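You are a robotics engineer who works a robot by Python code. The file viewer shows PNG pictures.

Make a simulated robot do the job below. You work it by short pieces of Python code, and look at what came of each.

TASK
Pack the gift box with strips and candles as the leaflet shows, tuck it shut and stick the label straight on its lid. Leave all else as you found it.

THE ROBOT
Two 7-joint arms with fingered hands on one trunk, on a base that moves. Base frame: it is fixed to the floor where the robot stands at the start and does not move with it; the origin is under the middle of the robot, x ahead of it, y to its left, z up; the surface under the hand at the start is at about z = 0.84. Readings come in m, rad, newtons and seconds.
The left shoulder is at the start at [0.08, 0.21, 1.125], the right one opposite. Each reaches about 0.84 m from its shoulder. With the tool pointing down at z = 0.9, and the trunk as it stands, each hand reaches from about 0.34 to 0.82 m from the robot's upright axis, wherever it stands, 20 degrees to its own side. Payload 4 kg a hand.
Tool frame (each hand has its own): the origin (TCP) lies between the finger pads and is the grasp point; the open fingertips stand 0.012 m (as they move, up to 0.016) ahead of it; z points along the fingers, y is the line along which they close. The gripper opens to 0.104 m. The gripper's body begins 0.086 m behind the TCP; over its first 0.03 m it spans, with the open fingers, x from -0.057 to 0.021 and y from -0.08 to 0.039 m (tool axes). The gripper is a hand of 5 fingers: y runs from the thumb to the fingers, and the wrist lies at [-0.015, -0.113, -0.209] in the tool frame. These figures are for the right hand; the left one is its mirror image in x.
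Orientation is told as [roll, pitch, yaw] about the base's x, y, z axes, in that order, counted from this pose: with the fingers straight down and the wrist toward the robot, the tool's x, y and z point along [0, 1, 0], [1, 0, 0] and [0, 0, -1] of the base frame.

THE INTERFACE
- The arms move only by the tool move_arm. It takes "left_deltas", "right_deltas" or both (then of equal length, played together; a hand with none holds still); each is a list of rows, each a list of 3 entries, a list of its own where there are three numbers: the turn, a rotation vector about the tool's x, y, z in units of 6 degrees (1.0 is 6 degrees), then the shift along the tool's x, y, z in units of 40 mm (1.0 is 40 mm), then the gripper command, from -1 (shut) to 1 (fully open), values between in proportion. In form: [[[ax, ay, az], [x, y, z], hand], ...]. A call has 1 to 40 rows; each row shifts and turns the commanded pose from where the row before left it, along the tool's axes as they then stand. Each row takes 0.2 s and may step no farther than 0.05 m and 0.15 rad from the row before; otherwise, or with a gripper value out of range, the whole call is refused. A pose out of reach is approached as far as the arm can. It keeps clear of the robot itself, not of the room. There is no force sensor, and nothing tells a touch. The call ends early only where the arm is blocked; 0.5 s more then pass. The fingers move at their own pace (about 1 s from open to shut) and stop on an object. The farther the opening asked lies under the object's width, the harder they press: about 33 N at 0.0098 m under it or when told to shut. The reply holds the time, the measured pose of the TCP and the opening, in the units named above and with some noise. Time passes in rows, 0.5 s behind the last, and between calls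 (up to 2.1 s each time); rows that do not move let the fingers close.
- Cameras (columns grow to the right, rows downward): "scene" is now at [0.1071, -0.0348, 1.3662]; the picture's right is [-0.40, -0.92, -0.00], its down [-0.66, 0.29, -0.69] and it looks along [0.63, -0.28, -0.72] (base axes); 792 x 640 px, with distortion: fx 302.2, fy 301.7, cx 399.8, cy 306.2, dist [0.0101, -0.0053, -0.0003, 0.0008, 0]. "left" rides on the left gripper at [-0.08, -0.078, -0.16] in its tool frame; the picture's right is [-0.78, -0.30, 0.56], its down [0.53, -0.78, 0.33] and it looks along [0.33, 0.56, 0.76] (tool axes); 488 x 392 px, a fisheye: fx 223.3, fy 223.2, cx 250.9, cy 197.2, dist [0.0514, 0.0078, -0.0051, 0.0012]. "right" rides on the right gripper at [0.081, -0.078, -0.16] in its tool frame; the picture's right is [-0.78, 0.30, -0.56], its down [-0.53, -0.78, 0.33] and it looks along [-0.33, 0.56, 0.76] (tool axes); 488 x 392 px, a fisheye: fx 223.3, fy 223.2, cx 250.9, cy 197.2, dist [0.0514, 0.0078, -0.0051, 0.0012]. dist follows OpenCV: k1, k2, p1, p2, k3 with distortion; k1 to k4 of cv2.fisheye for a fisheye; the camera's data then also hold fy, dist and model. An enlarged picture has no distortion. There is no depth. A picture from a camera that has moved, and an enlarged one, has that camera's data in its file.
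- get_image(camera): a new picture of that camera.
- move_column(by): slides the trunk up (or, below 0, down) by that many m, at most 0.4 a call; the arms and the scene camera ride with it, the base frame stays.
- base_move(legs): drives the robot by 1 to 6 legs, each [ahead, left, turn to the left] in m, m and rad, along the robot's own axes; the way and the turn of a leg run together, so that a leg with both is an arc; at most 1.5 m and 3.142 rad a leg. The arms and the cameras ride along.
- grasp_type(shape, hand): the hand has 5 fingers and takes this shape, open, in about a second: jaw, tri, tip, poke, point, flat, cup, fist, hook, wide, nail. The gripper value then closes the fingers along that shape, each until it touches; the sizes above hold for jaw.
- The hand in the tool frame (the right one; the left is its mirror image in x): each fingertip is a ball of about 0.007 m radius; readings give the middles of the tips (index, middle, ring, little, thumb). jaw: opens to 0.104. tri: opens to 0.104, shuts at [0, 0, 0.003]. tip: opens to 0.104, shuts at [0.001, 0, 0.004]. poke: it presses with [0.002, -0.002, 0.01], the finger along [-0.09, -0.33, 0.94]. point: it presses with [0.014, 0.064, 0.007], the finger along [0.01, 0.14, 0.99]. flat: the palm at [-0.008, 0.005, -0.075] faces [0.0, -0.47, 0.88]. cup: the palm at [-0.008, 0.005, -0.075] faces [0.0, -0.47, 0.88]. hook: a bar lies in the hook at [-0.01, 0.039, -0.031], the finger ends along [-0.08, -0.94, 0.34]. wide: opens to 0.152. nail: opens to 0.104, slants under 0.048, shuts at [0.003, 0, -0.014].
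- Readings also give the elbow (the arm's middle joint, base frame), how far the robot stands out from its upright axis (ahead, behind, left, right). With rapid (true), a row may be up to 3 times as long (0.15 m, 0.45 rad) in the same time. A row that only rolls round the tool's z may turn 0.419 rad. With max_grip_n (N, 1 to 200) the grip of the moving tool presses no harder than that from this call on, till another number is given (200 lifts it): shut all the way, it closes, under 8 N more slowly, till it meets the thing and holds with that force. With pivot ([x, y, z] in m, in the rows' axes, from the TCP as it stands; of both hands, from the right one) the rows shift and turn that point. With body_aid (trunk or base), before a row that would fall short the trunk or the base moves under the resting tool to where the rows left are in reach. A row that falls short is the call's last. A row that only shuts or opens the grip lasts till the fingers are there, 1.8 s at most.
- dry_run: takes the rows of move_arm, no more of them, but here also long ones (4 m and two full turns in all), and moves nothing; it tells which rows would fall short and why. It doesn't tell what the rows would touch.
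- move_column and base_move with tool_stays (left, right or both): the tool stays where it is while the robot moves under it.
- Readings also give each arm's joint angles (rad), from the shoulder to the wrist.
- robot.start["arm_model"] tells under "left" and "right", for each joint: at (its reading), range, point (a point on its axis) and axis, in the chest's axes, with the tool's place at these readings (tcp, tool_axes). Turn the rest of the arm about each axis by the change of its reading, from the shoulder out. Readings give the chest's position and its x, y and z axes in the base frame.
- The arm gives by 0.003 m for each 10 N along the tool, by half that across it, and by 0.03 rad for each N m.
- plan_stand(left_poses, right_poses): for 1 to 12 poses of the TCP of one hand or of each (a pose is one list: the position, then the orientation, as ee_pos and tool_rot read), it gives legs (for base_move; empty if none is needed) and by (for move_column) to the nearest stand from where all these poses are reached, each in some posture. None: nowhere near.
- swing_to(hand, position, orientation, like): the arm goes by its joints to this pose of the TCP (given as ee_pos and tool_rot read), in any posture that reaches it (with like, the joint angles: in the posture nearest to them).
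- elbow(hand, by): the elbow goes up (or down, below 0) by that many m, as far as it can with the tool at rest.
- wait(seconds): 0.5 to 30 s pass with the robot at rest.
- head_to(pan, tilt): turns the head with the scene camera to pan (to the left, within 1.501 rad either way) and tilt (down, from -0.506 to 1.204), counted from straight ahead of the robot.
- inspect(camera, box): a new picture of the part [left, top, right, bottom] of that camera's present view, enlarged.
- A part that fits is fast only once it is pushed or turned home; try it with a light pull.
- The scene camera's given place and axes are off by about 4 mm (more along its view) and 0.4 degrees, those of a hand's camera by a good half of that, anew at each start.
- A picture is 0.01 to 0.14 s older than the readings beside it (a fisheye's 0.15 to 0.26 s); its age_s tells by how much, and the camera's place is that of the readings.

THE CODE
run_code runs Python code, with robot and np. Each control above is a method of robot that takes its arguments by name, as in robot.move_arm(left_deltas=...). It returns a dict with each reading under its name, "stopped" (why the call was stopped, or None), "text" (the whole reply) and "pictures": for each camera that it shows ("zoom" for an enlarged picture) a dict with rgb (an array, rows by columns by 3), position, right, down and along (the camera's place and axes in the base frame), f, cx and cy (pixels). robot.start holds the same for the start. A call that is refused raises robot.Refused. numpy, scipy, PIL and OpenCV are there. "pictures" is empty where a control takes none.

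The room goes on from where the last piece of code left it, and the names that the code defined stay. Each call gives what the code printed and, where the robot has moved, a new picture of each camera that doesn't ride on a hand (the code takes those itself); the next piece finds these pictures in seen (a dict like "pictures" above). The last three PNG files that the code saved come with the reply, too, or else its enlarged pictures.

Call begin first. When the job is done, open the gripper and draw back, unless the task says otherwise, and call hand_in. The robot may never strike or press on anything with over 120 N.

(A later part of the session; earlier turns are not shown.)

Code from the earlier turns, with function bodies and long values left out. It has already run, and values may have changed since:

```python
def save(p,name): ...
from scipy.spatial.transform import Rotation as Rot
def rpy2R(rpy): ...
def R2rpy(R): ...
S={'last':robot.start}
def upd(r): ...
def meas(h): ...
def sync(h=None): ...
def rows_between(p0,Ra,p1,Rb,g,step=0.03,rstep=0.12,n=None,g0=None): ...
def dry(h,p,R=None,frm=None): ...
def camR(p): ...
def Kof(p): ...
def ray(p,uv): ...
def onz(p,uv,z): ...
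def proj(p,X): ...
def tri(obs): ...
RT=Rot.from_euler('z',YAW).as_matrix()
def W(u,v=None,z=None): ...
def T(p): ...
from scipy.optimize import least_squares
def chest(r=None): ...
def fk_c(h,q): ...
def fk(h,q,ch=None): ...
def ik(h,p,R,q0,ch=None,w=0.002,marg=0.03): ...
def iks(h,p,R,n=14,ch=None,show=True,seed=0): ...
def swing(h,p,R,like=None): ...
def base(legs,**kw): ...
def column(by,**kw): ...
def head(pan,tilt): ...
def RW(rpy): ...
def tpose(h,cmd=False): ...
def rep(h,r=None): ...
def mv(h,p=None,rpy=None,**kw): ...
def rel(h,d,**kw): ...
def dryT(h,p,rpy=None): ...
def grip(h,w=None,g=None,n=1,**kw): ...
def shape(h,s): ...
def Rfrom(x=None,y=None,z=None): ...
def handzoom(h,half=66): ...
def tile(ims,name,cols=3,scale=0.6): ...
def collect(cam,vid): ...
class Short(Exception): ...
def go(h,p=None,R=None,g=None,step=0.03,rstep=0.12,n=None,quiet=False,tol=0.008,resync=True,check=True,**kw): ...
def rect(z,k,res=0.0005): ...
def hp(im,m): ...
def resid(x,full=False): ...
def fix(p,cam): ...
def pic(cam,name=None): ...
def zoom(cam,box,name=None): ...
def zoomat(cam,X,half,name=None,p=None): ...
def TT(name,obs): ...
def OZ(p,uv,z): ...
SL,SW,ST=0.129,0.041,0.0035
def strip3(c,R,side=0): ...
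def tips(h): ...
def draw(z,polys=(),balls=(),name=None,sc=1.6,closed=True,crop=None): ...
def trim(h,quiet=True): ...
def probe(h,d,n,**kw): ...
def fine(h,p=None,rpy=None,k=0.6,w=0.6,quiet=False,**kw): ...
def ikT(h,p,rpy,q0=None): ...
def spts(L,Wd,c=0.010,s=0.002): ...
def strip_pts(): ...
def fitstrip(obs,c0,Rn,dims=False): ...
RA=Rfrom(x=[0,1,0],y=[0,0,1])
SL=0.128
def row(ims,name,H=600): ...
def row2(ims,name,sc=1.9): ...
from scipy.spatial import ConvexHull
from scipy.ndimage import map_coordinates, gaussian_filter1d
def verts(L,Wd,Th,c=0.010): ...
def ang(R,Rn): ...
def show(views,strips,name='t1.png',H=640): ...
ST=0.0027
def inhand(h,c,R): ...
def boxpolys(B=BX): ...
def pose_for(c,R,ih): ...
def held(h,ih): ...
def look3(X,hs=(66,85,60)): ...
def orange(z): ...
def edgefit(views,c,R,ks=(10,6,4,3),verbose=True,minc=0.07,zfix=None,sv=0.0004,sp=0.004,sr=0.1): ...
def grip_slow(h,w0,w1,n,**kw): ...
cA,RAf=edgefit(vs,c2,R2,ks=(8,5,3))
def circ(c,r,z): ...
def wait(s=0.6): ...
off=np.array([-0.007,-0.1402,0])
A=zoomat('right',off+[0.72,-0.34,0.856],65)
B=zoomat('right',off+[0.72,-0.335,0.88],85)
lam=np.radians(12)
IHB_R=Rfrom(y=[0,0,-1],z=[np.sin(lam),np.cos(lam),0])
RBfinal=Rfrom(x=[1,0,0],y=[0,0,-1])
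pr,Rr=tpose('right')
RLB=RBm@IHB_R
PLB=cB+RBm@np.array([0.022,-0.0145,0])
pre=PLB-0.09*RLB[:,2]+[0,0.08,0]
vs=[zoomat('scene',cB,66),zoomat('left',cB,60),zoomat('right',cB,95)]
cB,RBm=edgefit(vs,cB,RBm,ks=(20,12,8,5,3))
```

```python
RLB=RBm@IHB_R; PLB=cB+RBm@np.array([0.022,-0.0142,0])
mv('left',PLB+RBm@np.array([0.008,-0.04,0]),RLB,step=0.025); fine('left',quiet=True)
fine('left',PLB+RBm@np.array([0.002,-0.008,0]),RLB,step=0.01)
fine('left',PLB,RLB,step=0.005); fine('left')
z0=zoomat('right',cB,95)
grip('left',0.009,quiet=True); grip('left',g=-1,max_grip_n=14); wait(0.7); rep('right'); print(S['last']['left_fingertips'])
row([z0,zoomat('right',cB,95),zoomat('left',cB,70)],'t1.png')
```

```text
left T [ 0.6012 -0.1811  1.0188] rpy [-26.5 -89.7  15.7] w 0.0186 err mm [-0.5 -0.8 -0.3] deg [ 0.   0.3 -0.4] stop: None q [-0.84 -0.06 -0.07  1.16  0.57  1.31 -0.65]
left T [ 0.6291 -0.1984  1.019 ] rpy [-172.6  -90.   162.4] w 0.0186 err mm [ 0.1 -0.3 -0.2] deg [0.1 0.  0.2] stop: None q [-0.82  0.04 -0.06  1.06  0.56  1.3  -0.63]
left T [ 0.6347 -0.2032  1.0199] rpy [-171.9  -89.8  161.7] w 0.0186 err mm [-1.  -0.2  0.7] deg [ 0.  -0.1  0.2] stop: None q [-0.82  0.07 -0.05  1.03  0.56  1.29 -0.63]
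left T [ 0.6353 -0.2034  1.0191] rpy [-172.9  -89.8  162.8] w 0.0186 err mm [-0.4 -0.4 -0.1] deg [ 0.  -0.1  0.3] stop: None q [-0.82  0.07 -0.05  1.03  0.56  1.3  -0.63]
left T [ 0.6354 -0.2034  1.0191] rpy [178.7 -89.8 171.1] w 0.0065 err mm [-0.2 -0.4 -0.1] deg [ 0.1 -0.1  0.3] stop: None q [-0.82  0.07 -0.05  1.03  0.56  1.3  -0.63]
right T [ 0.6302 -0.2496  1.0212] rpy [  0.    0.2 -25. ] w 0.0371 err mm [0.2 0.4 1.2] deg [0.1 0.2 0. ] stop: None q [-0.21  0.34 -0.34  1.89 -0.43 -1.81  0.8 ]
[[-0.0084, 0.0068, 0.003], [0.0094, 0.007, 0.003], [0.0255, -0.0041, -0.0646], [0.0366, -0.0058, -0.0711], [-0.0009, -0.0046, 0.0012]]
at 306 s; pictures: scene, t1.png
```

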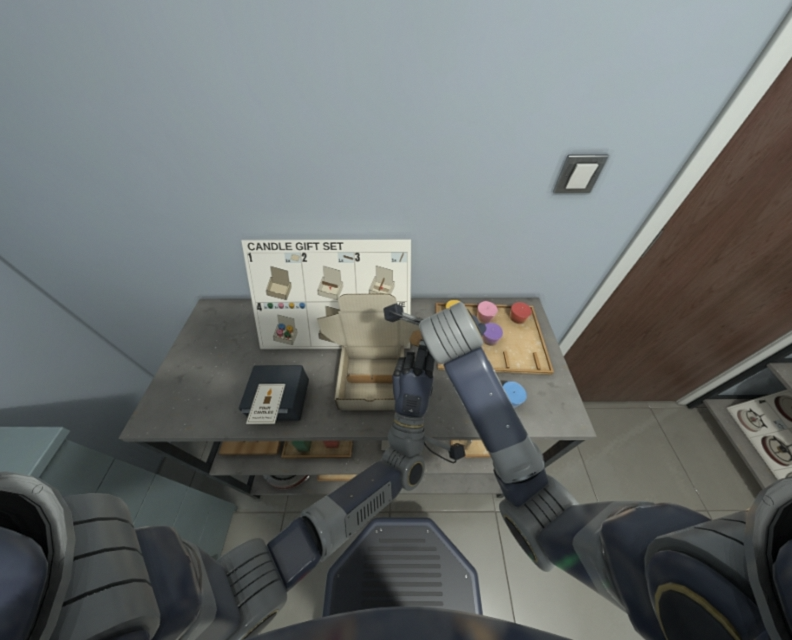

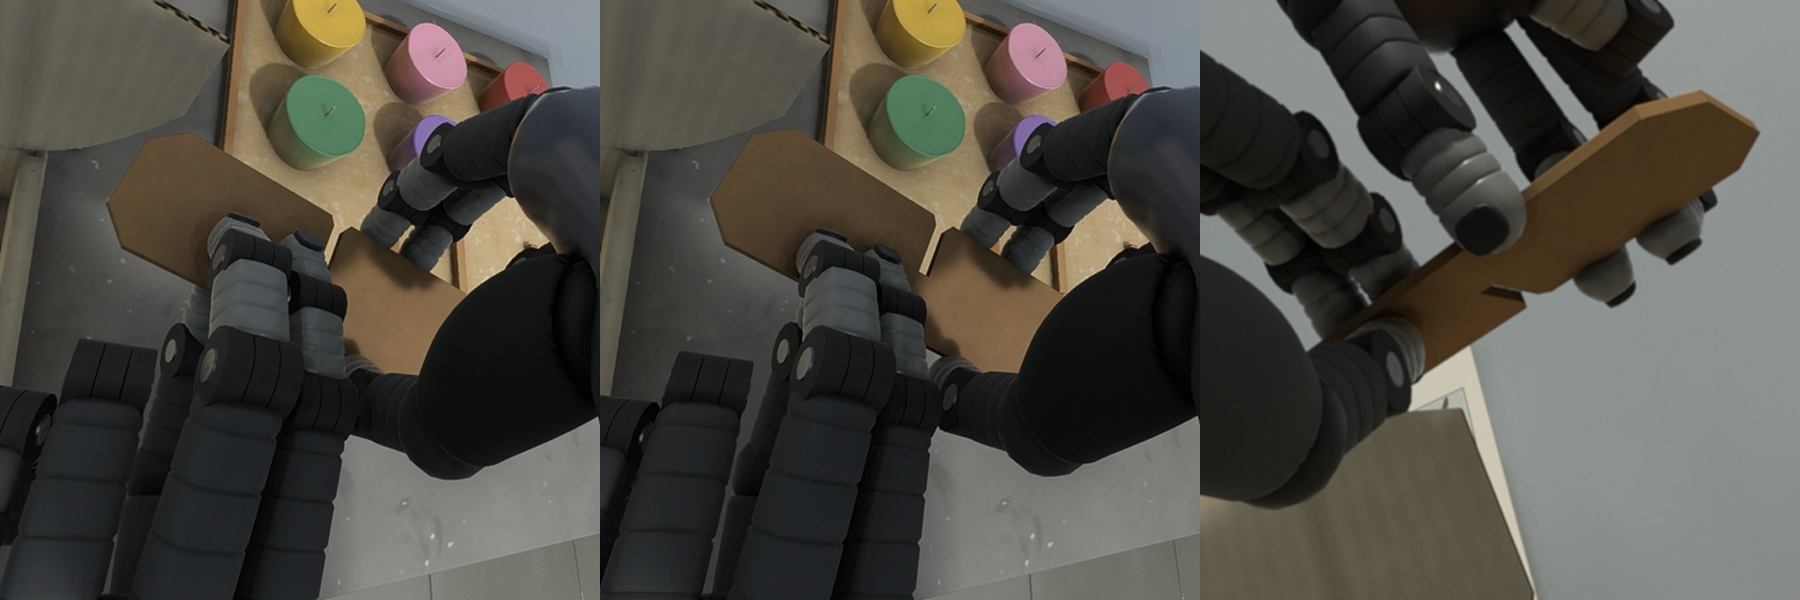

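```python
IHB=inhand('left',cB,RBm)
grip('right',0.06); wait(0.5)
pr,Rr=tpose('right',True)
mv('right',pr+[-0.005,-0.015,0.03],step=0.01,quiet=True)
mv('right',[0.66,-0.40,1.04],[0,-10,0]); grip('right',0.01,quiet=True)
print(dryT('left',[0.58,-0.12,1.03],[0,-55,-25]))
mv('left',[0.58,-0.12,1.03],[0,-55,-25],rstep=0.1)
p,Rt=pose_for([0.60,-0.075,1.0],RBfinal,IHB); print(dryT('left',p,Rt))
```

```text
right T [ 0.6301 -0.2498  1.021 ] rpy [ -0.    0.1 -25. ] w 0.0594 err mm [0.1 0.2 1. ] deg [0.  0.1 0. ] stop: None q [-0.21  0.34 -0.34  1.89 -0.43 -1.81  0.8 ]
right T [ 0.6594 -0.4006  1.0427] rpy [  0.  -10.    0.1] w 0.0595 err mm [-0.6 -0.6  2.7] deg [-0.   0.   0.1] stop: None q [ 0.26  0.2  -0.07  2.05  0.15 -1.43 -0.14]
every row is in reach
left fingertips at the last pose, as now bent (base frame): [[0.502, -0.325, 1.034], [0.514, -0.313, 1.034], [0.482, -0.258, 1.064], [0.486, -0.245, 1.066], [0.5, -0.313, 1.024]]
left T [ 0.5813 -0.119   1.0293] rpy [  0.4 -55.1 -26. ] w 0.0064 err mm [ 1.3  1.  -0.7] deg [ 0.2 -0.2 -0.6] stop: None q [-0.7  -0.52  0.12  1.96  0.79  0.21 -0.73]
every row is in reach
left fingertips at the last pose, as now bent (base frame): [[0.549, -0.291, 1.01], [0.564, -0.296, 1.014], [0.57, -0.286, 1.083], [0.58, -0.288, 1.091], [0.56, -0.28, 1.013]]
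at 314 s; pictures: scene
```

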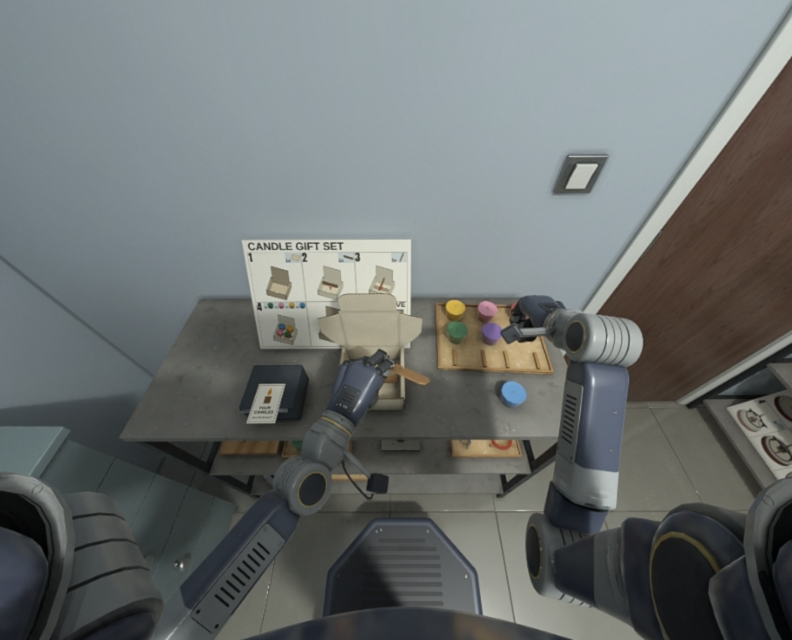

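```python
mv('left',p,Rt,rstep=0.1)
mv('right',[0.76,-0.32,0.99],[0,-30,60],quiet=True)
mv('right',[0.786,-0.28,0.94],[0,-30,60])
p,Rt=pose_for([0.635,-0.075,0.95],RBfinal,IHB); mv('left',p,Rt,step=0.02); fine('left')
c,R=held('left',IHB); vs=[zoomat('scene',c-[0,0,0.02],66),zoomat('left',c+[-0.02,0,0],85),zoomat('right',c-[0,0,0.02],70)]; vs[2]['obias']=0.04
c1,R1=edgefit(vs,c,R,ks=(14,10,6,4,3)); print('pred',c,ang(R,RBfinal),'fit',c1,ang(R1,RBfinal)); show(vs,[(c1,R1),(cA,RAf)])
```

```text
left T [ 0.6223 -0.075   1.0154] rpy [ 12.   0. -90.] w 0.0051 err mm [ 0.7 -0.1  1.1] deg [0.1 0.2 0.1] stop: None q [-0.41  0.44  0.44  1.75  0.5  -1.92 -1.43]
right T [ 0.786  -0.2796  0.9399] rpy [  0.3 -29.9  59.9] w 0.0106 err mm [ 0.   0.4 -0.1] deg [-0.   0.3  0.1] stop: None q [ 0.25  0.6  -0.04  0.9   1.2  -1.26 -1.51]
left T [ 0.6563 -0.0747  0.9634] rpy [ 12.   -0.1 -89.9] w 0.0036 err mm [-0.3  0.2 -0.9] deg [0.  0.2 0.2] stop: None q [-0.37  0.44  0.43  1.54  0.48 -1.75 -1.54]
left T [ 0.6563 -0.0756  0.9647] rpy [ 12.   -0.1 -89.9] w 0.0036 err mm [-0.3 -0.7  0.4] deg [0.  0.2 0.2] stop: None q [-0.37  0.44  0.43  1.54  0.48 -1.75 -1.54]
c [ 0.6327 -0.075   0.9524] n [76, 63, 110] med res mm 0.18 view shifts mm [-0.3  0.1  0.   0.4  0.3  0.3] sd mm [0.1 0.3 0.3] deg [0.18 0.13 0.1 ]
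pred [ 0.6347 -0.0758  0.9504] [0.   0.17 0.2 ] fit [ 0.6327 -0.075   0.9524] [ 5.94 -0.37 -0.26]
at 324 s; pictures: scene, t1.png
```

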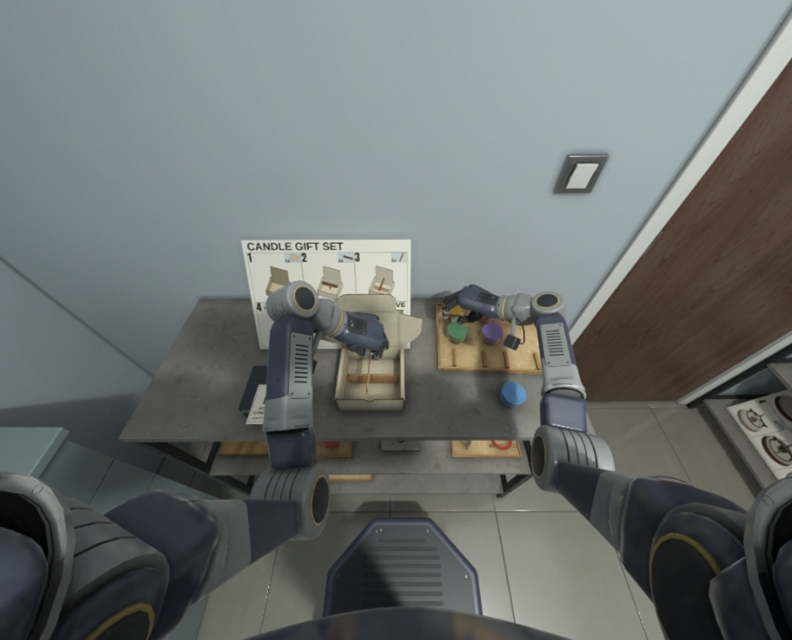

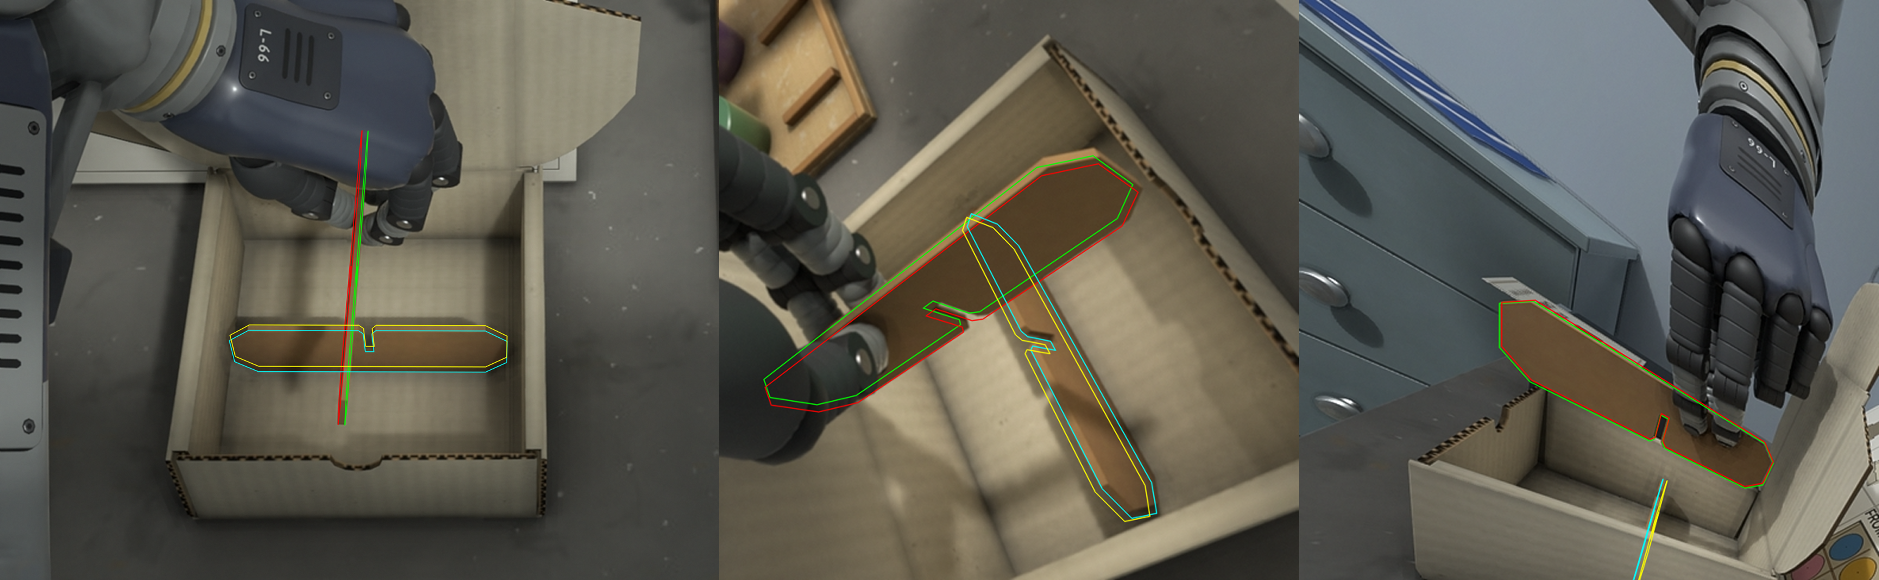

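```python
IHB=inhand('left',c1,R1)
cA=np.array([0.642,-0.0747,0.8645]); RAf=Rot.from_euler('z',0.35,degrees=True).as_matrix()@RA
RBfinal=Rot.from_euler('z',0.35,degrees=True).as_matrix()@Rfrom(x=[1,0,0],y=[0,0,-1])
p,Rt=pose_for(cA+[0,0,0.075],RBfinal,IHB); fine('left',p,Rt,step=0.01,rstep=0.05)
p,Rt=pose_for(cA+[0,0,0.051],RBfinal,IHB); fine('left',p,Rt,step=0.008); fine('left',w=1.5)
X=cA+[0,0,0.025]
c,R=held('left',IHB); vs=[zoomat('scene',X,66),zoomat('left',X+[-0.015,0,0],85),zoomat('right',X+[0,0,0.015],62)]; vs[2]['obias']=0.04
c1,R1=edgefit(vs,c,R,ks=(8,6,4,3)); print('pred',c,ang(R,RBfinal),'fit',c1,ang(R1,RBfinal)); show(vs,[(c1,R1),(cA,RAf)])
def crop(z,X,half,polys=(),out=600):
    c=proj(z,W(X))[0]; sc=out/(2*half); im=draw(z,polys,sc=sc); x0,y0=int((c[0]-half)*sc),int((c[1]-half)*sc)
    im=np.pad(im,((out,out),(out,out),(0,0))); return im[y0+out:y0+2*out,x0+out:x0+2*out]
row([crop(vs[0],X,110),zoomat('left',X,41),zoomat('right',X,41)],'t2.png')
```

```text
left T [ 0.6643 -0.0733  0.9518] rpy [ 11.7  -6.2 -89.3] w 0.0031 err mm [-1.4  0.5  0.1] deg [-0.2 -0.1 -0.1] stop: None q [-0.34  0.44  0.48  1.46  0.58 -1.71 -1.6 ]
left T [ 0.6657 -0.0724  0.9283] rpy [ 11.7  -6.2 -89.3] w 0.0031 err mm [0.  1.3 0.6] deg [-0.2 -0.1 -0.1] stop: None q [-0.33  0.42  0.48  1.41  0.59 -1.65 -1.65]
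left T [ 0.6662 -0.0752  0.9273] rpy [ 11.7  -6.2 -89.3] w 0.0031 err mm [ 0.5 -1.5 -0.4] deg [-0.2 -0.1 -0.1] stop: None q [-0.34  0.42  0.47  1.4   0.59 -1.64 -1.65]
c [ 0.6434 -0.0753  0.9153] n [65, 65, 74] med res mm 0.16 view shifts mm [ 0.5 -0.   0.6  0.6  0.5  0.1] sd mm [0.1 0.3 0.3] deg [0.19 0.13 0.1 ]
pred [ 0.6425 -0.0762  0.9151] [-0.2  -0.05 -0.06] fit [ 0.6434 -0.0753  0.9153] [ 2.62 -0.53 -0.63]
at 330 s; pictures: scene, t1.png, t2.png
```

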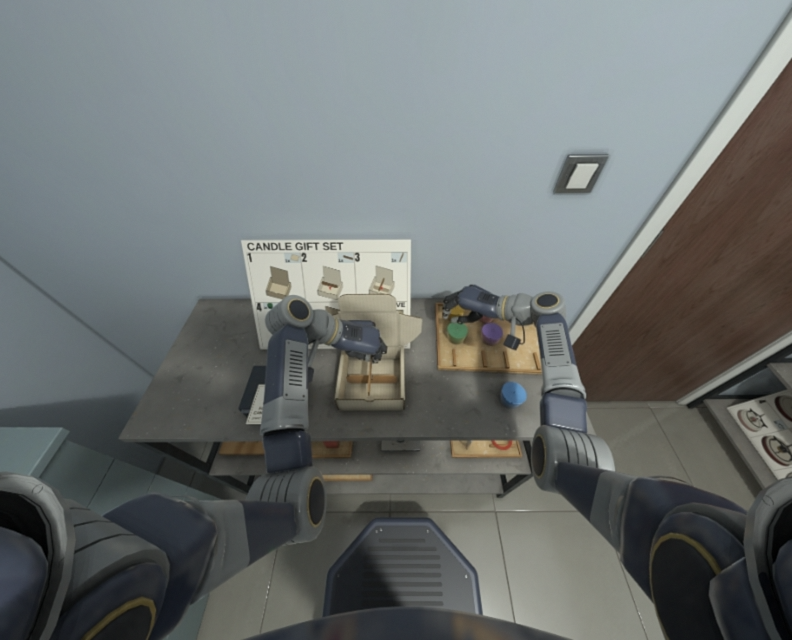

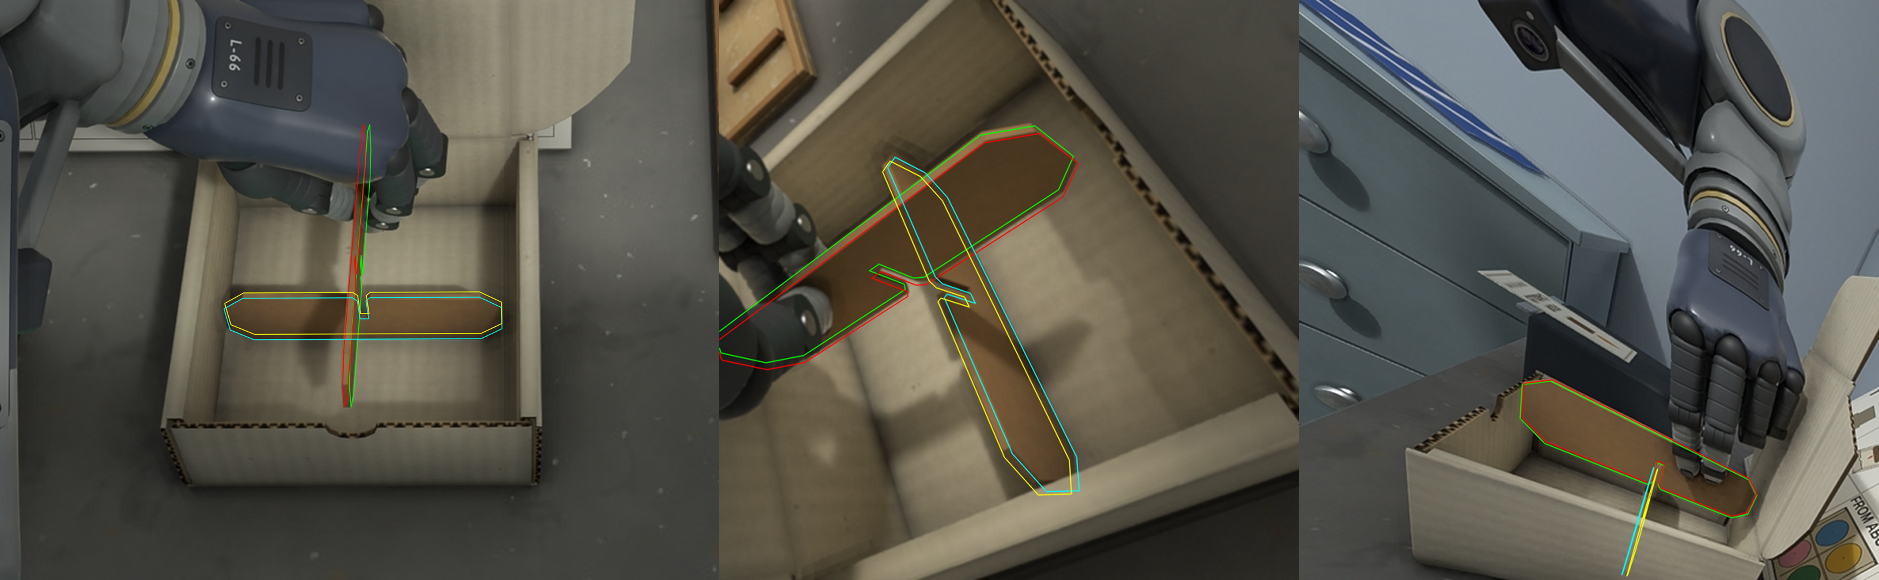

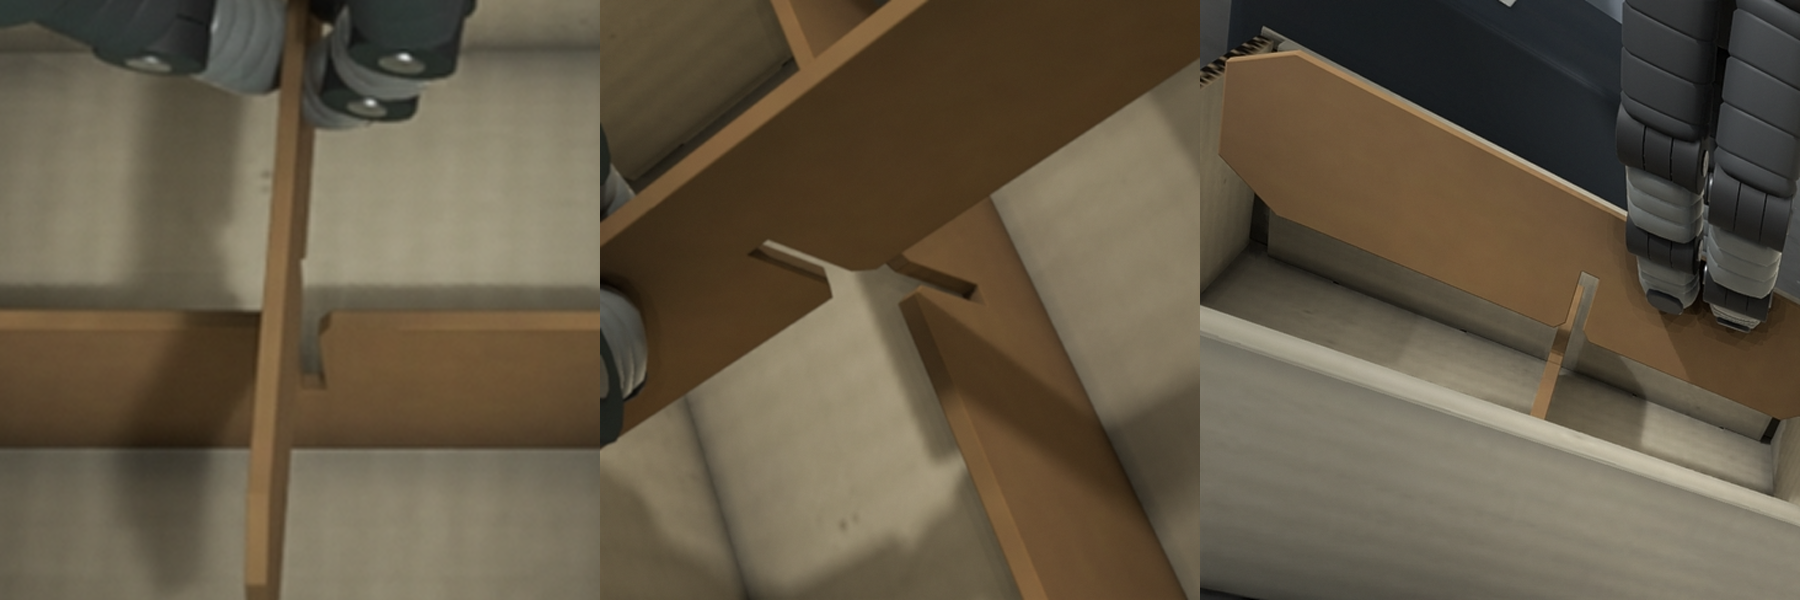

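```python
def edges_of(z,o,c,R,k,minc=0.07):
    Vv=verts(SL,SW,ST); uv=proj(z,W(c+Vv@R.T)); hull=ConvexHull(uv).vertices; cen=uv.mean(0); XX=[];Q=[]
    for i,j in zip(hull,np.roll(hull,-1)):
        e=uv[j]-uv[i]; Ln=np.linalg.norm(e)
        if Ln<5: continue
        n=np.array([e[1],-e[0]])/Ln
        if np.dot(n,uv[i]-cen)<0: n=-n
        for t in np.linspace(0,1,max(2,int(Ln/4))+2)[1:-1]:
            X=Vv[i]*(1-t)+Vv[j]*t
            if abs(X[0])<0.006: continue
            p0=uv[i]+t*e; s=np.arange(-k-3,k+3.01,0.5); P=p0+s[:,None]*n
            if P.min()<1 or P[:,0].max()>o.shape[1]-2 or P[:,1].max()>o.shape[0]-2: continue
            pr=gaussian_filter1d(map_coordinates(o,[P[:,1],P[:,0]],order=1),1.5); g=-np.gradient(pr); m=6+np.argmax(g[6:-6])
            if pr[m-5]<0.17 or pr[m-5]-pr[m+5]<minc or m in(6,len(g)-7): continue
            dm=0.5*(g[m-1]-g[m+1])/(g[m-1]-2*g[m]+g[m+1]-1e-12)
            XX.append(X); Q.append(np.r_[p0+(s[m]+0.5*dm)*n,n])
    return np.array(XX).reshape(-1,3),np.array(Q).reshape(-1,4)
def camadj(z,d):
    z=dict(z); R=Rot.from_rotvec(d[3:]).as_matrix()@camR(z); z['position']=z['position']+d[:3]; z['right'],z['down'],z['along']=R.T; return z
def jointfit(views,cA,RA_,cB,RB_,ks=(12,9,6,4,3),sc=(0.0006,0.002,0.0007),zA=0.8645):
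    O=[orange(z) for z in views]; x=np.zeros(12+6*len(views))
    def unpack(x): return [(cA+x[0:3],Rot.from_rotvec(x[3:6]).as_matrix()@RA_),(cB+x[6:9],Rot.from_rotvec(x[9:12]).as_matrix()@RB_)],[camadj(z,x[12+6*i:18+6*i]) for i,z in enumerate(views)]
    for k in ks:
        st,zz=unpack(x); D=[[edges_of(z,o,c,R,k) for c,R in st] for z,o in zip(zz,O)]
        def f(x,raw=False):
            st,zz=unpack(x); r=[]
            for z,d in zip(zz,D):
                for (c,R),(X,Q) in zip(st,d):
                    if len(X):
                        Xw=W(c+X@R.T); r.append(((proj(z,Xw)-Q[:,:2])*Q[:,2:]).sum(1)*np.linalg.norm(Xw-z['position'],axis=1)/z['f']/0.0002)
            r=np.concatenate(r)
            if raw: return r
            pri=np.concatenate([[s]*3+[max(s*2,0.0015)]*3 for s in sc])
            return np.r_[0.4*r/(1+r*r)**0.25,x[:2]/0.003,(cA[2]+x[2]-zA)/0.0005,x[3:6]/[0.002,0.02,0.03],x[6:9]/0.004,x[9:12]/0.06,x[12:]/pri]
        s=least_squares(f,x,x_scale=1e-3); x=s.x; rr=f(x,True)
    st,zz=unpack(x); print('n',[[len(a[0]) for a in d] for d in D],'med %.2f'%(0.2*np.median(np.abs(rr))),'cam',np.round(x[12:].reshape(-1,6)*1000,1).tolist())
    print('A',st[0][0],ang(st[0][1],RA),' B',st[1][0],ang(st[1][1],Rfrom(x=[1,0,0],y=[0,0,-1])),' B-A mm',np.round((st[1][0]-st[0][0])*1000,1))
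    return st,zz
st,zz=jointfit(vs,cA,RAf,c1,R1); show(zz,st)
```

```text
n [[96, 64], [87, 85], [11, 75]] med 0.08 cam [[-0.1, 0.3, -0.1, 1.5, 0.1, 1.1], [1.2, 3.3, -0.8, 3.5, -0.6, -0.1], [-0.1, -1.1, 0.0, -0.9, 0.3, -0.5]]
A [ 0.6411 -0.0726  0.8646] [ 0.   -0.29 -0.11]  B [ 0.643 -0.073  0.913] [ 2.79 -0.2  -0.12]  B-A mm [ 1.9 -0.3 48.4]
at 330 s; pictures: t1.png
```

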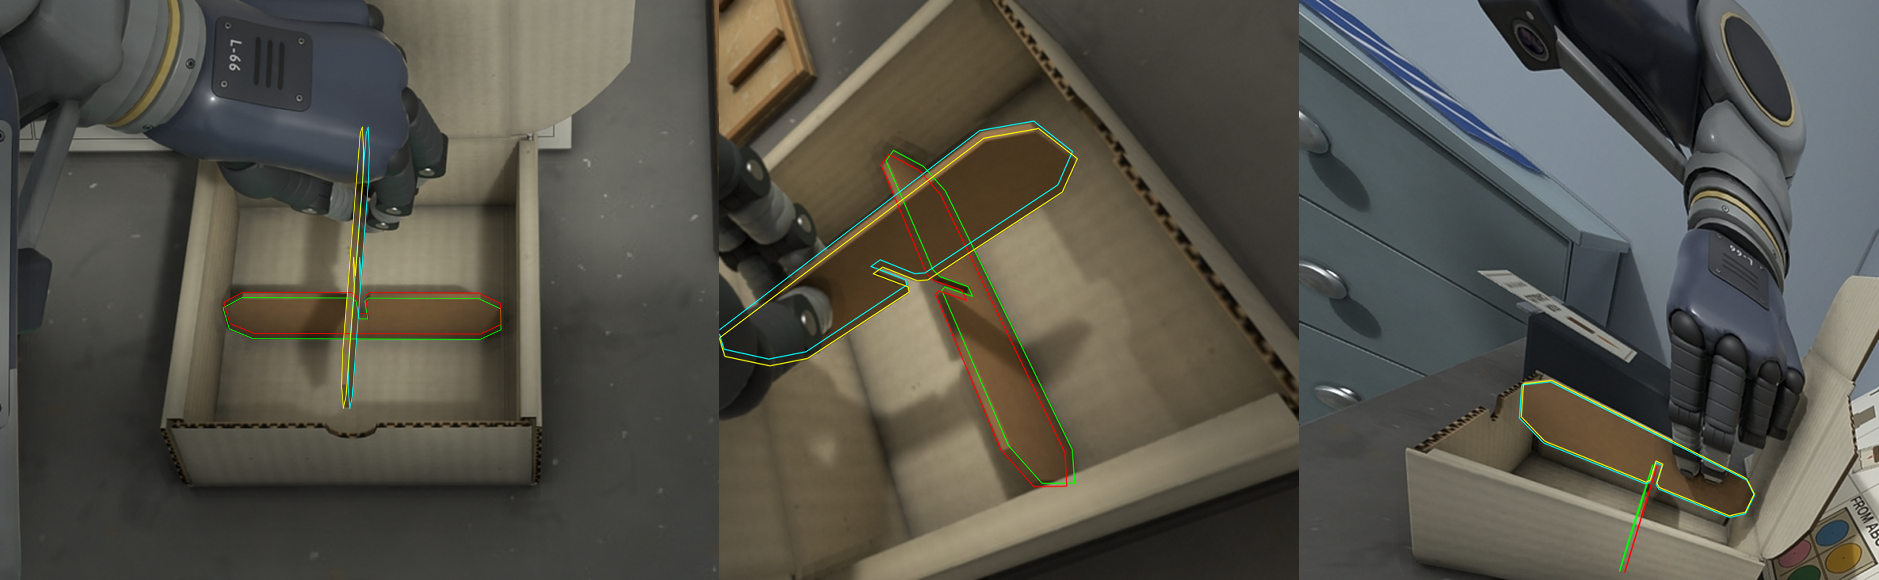

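```python
RBn=Rfrom(x=[1,0,0],y=[0,0,-1])
def correct(st,dz,step=0.003,rot=True,gain=1.0):
    (a,Ra_),(b,Rb_)=st; p,Rt=tpose('left',True)
    dR=Rot.from_rotvec(Rot.from_matrix(RBn@Rb_.T).as_rotvec()*(1.0 if rot else 0)).as_matrix()
    cb,_=held('left',IHB); pm,_=tpose('left'); piv=cb+(p-pm)
    d=np.r_[gain*(a-b)[:2],dz-(b-a)[2]]
    fine('left',piv+dR@(p-piv)+d,dR@Rt,k=0,step=step,rstep=0.03,w=1.0)
def measure(dz,st):
    X=cA+[0,0,0.025]
    vs=[zoomat('scene',X,66),zoomat('left',X+[-0.015,0,0],85),zoomat('right',X+[0,0,0.005],58)]; vs[2]['obias']=0.04
    st,zz=jointfit(vs,st[0][0],RAf,st[0][0]+[0,0,dz],RBn)
    row([crop(vs[0],X,110),zoomat('left',X-[0,0,0.005],41),zoomat('right',X-[0,0,0.005],41)],'t2.png'); return st,zz
correct(st,0.043); st,zz=measure(0.043,st)
```

```text
left T [ 0.666  -0.0732  0.922 ] rpy [ 11.5  -8.6 -89.4] w 0.0031 err mm [ 2.1 -0.4 -0.1] deg [ 0.2 -0.1 -0.3] stop: None q [-0.32  0.4   0.49  1.38  0.63 -1.64 -1.68]
n [[98, 62], [85, 87], [8, 130]] med 0.09 cam [[-0.1, 0.3, -0.0, 0.8, 0.5, 0.8], [-0.3, 1.9, 2.0, 1.8, -1.2, -0.3], [0.1, -0.5, 0.0, -0.2, -0.0, -0.5]]
A [ 0.6412 -0.0733  0.8644] [-0.   -0.23 -0.1 ]  B [ 0.6419 -0.0749  0.9085] [-0.19 -0.81  1.49]  B-A mm [ 0.7 -1.6 44.1]
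at 332 s; pictures: scene, t2.png
```

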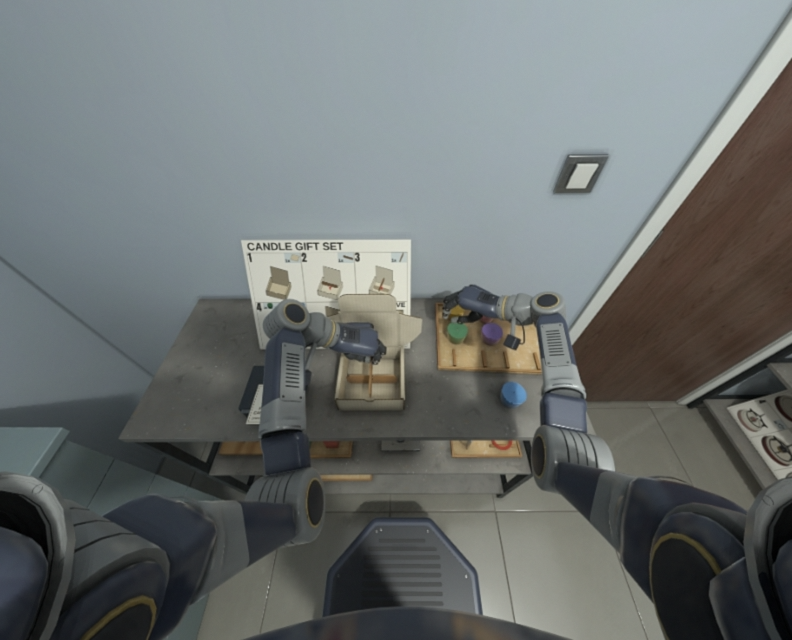

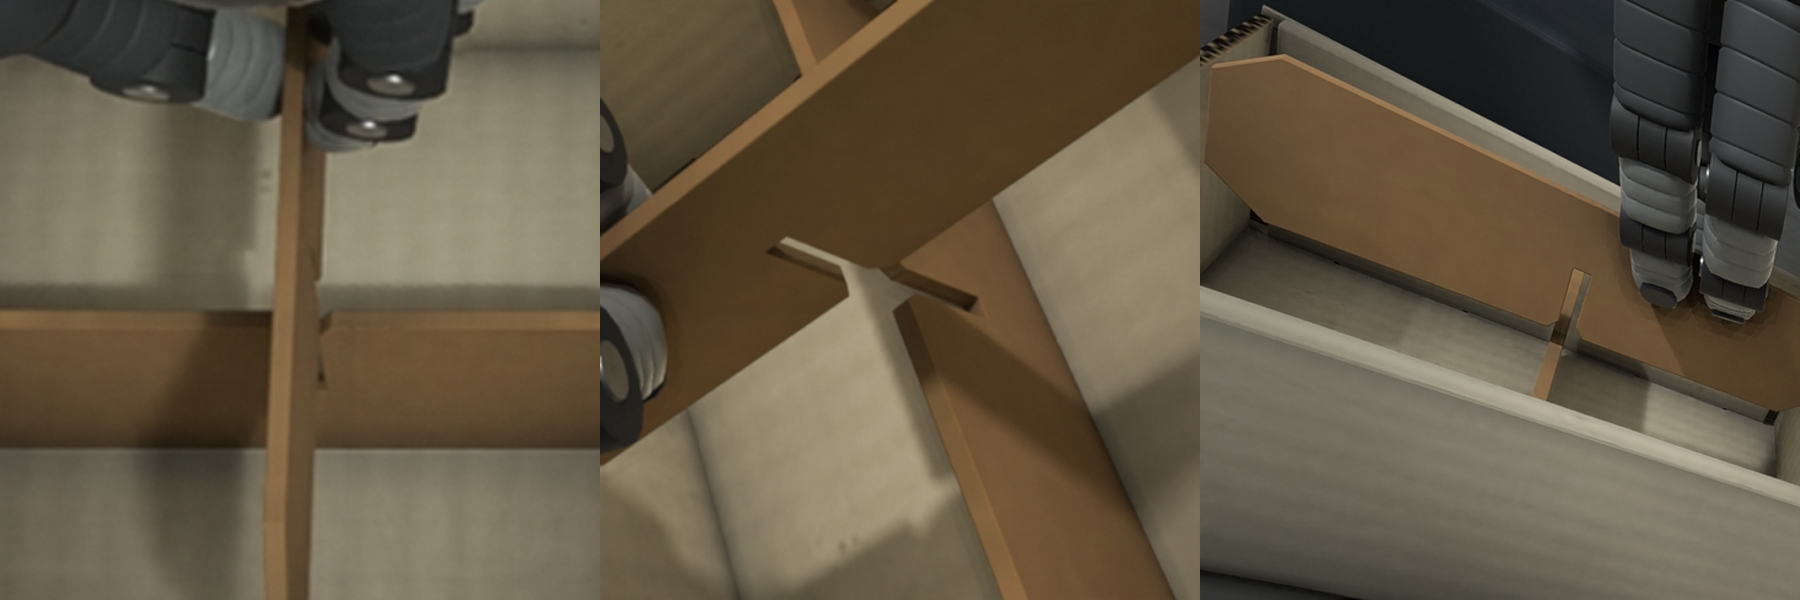

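```python
correct(st,0.0425,gain=0.8); st,zz=measure(0.0425,st)
d=(st[1][0]-st[0][0])
if abs(d[0])<0.0016 and abs(d[1])<0.0016:
    correct(st,0.033,rot=False,gain=0.6); st,zz=measure(0.033,st)
```

```text
left T [ 0.6641 -0.0726  0.9208] rpy [ 10.5  -8.7 -90.6] w 0.0031 err mm [ 0.7 -0.5  0.7] deg [-0.1  0.  -0.1] stop: None q [-0.31  0.42  0.48  1.36  0.62 -1.66 -1.7 ]
n [[101, 70], [83, 87], [10, 128]] med 0.09 cam [[-0.1, 0.2, -0.0, 0.8, 0.4, 0.3], [-0.5, 1.6, 2.0, 1.1, -1.8, 0.5], [0.2, -0.5, 0.1, -0.1, -0.0, -0.3]]
A [ 0.6412 -0.0735  0.8644] [-0.01 -0.24 -0.17]  B [ 0.6406 -0.0739  0.9068] [-0.13  0.18  0.15]  B-A mm [-0.6 -0.4 42.4]
left T [ 0.6634 -0.072   0.9097] rpy [ 10.5  -8.7 -90.6] w 0.0039 err mm [-0.4 -0.2 -1. ] deg [-0.1  0.  -0.1] stop: None q [-0.3   0.42  0.48  1.33  0.63 -1.64 -1.72]
n [[91, 65], [87, 113], [7, 134]] med 0.11 cam [[-0.1, 0.2, 0.0, 1.0, 0.4, 0.5], [0.5, 2.0, 1.5, 2.7, -1.8, 1.8], [0.1, -0.6, -0.1, -0.9, 0.1, -0.5]]
A [ 0.6407 -0.0733  0.8644] [-0.01 -1.53 -0.16]  B [ 0.6403 -0.0716  0.8981] [-0.14  2.12 -1.78]  B-A mm [-0.4  1.7 33.6]
at 336 s; pictures: scene, t2.png
```

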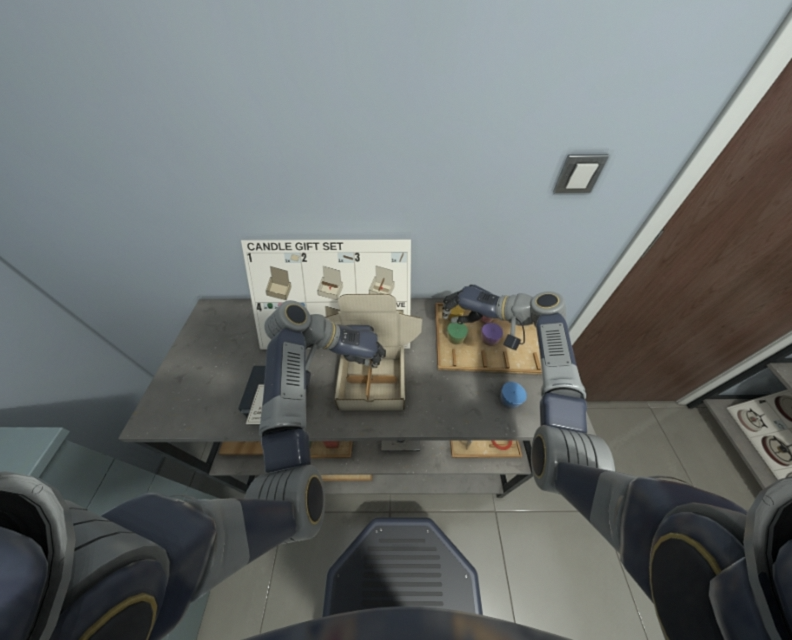

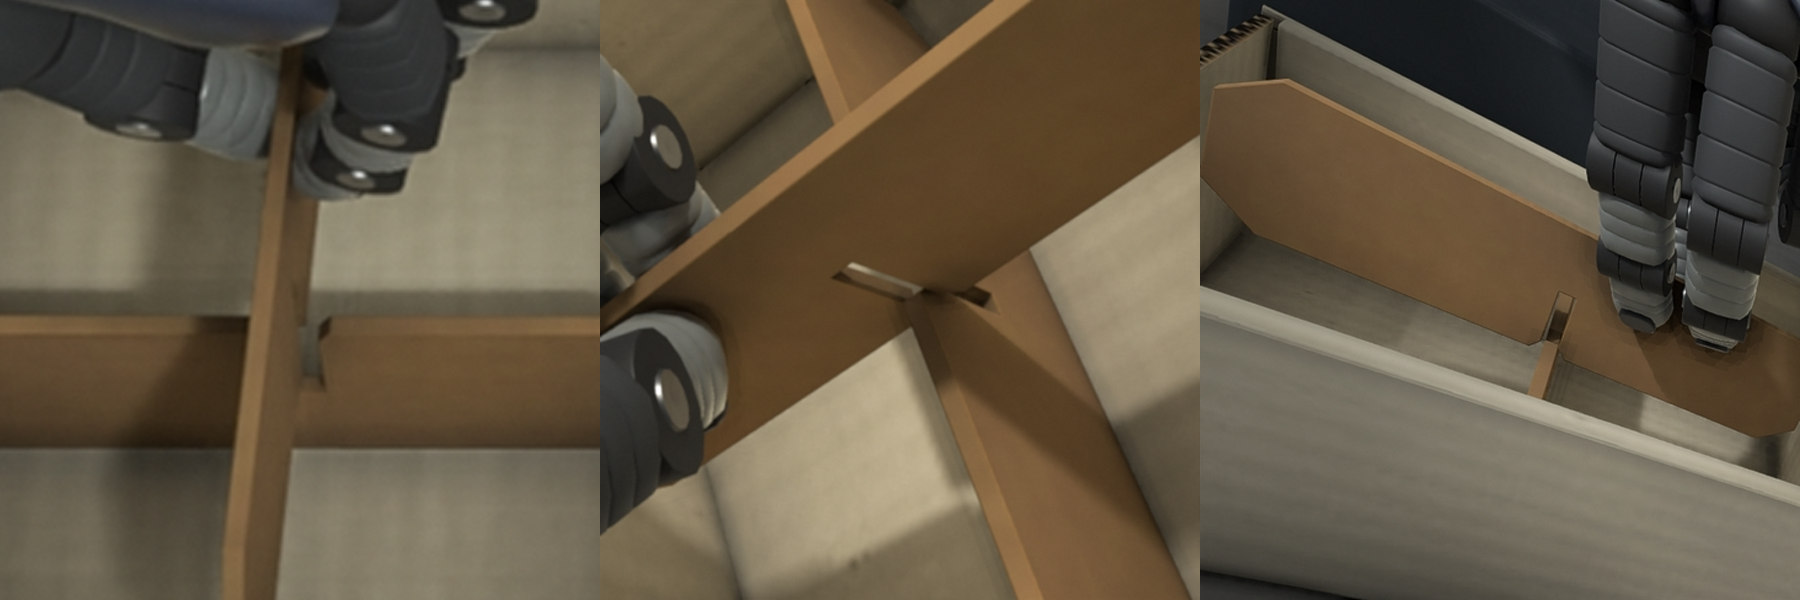

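```python
def nudge(h,d,rv=None,piv=None,step=0.002,w=1.0):
    p,Rt=tpose(h,True); dR=np.eye(3) if rv is None else Rot.from_rotvec(np.radians(rv)).as_matrix()
    piv=p if piv is None else np.array(piv)
    return fine(h,piv+dR@(p-piv)+np.array(d),dR@Rt,k=0,step=step,rstep=0.02,w=w)
nudge('left',[0.0006,-0.0016,0.0015]); print(S['last']['left_fingertips']); st,zz=measure(0.035,st); show(zz,st)
```

```text
left T [ 0.6639 -0.074   0.9121] rpy [ 10.5  -8.7 -90.6] w 0.0039 err mm [-0.5 -0.6 -0.1] deg [-0.1  0.  -0.1] stop: None q [-0.31  0.42  0.48  1.33  0.63 -1.64 -1.71]
[[-0.0072, 0.0064, 0.0021], [0.0074, 0.0072, 0.0028], [0.0255, -0.0041, -0.0646], [0.0366, -0.0058, -0.0711], [-0.0013, -0.0061, 0.0023]]
n [[94, 64], [87, 113], [7, 127]] med 0.09 cam [[-0.1, 0.3, -0.0, 1.1, 0.3, 0.6], [0.0, 1.6, 1.4, 2.7, -1.0, 0.8], [0.1, -0.5, -0.1, -0.8, 0.1, -0.5]]
A [ 0.6412 -0.0732  0.8645] [-0.   -0.21 -0.12]  B [ 0.6402 -0.0738  0.8995] [-0.65  1.38 -1.38]  B-A mm [-1.  -0.6 35. ]
at 337 s; pictures: scene, t2.png, t1.png
```

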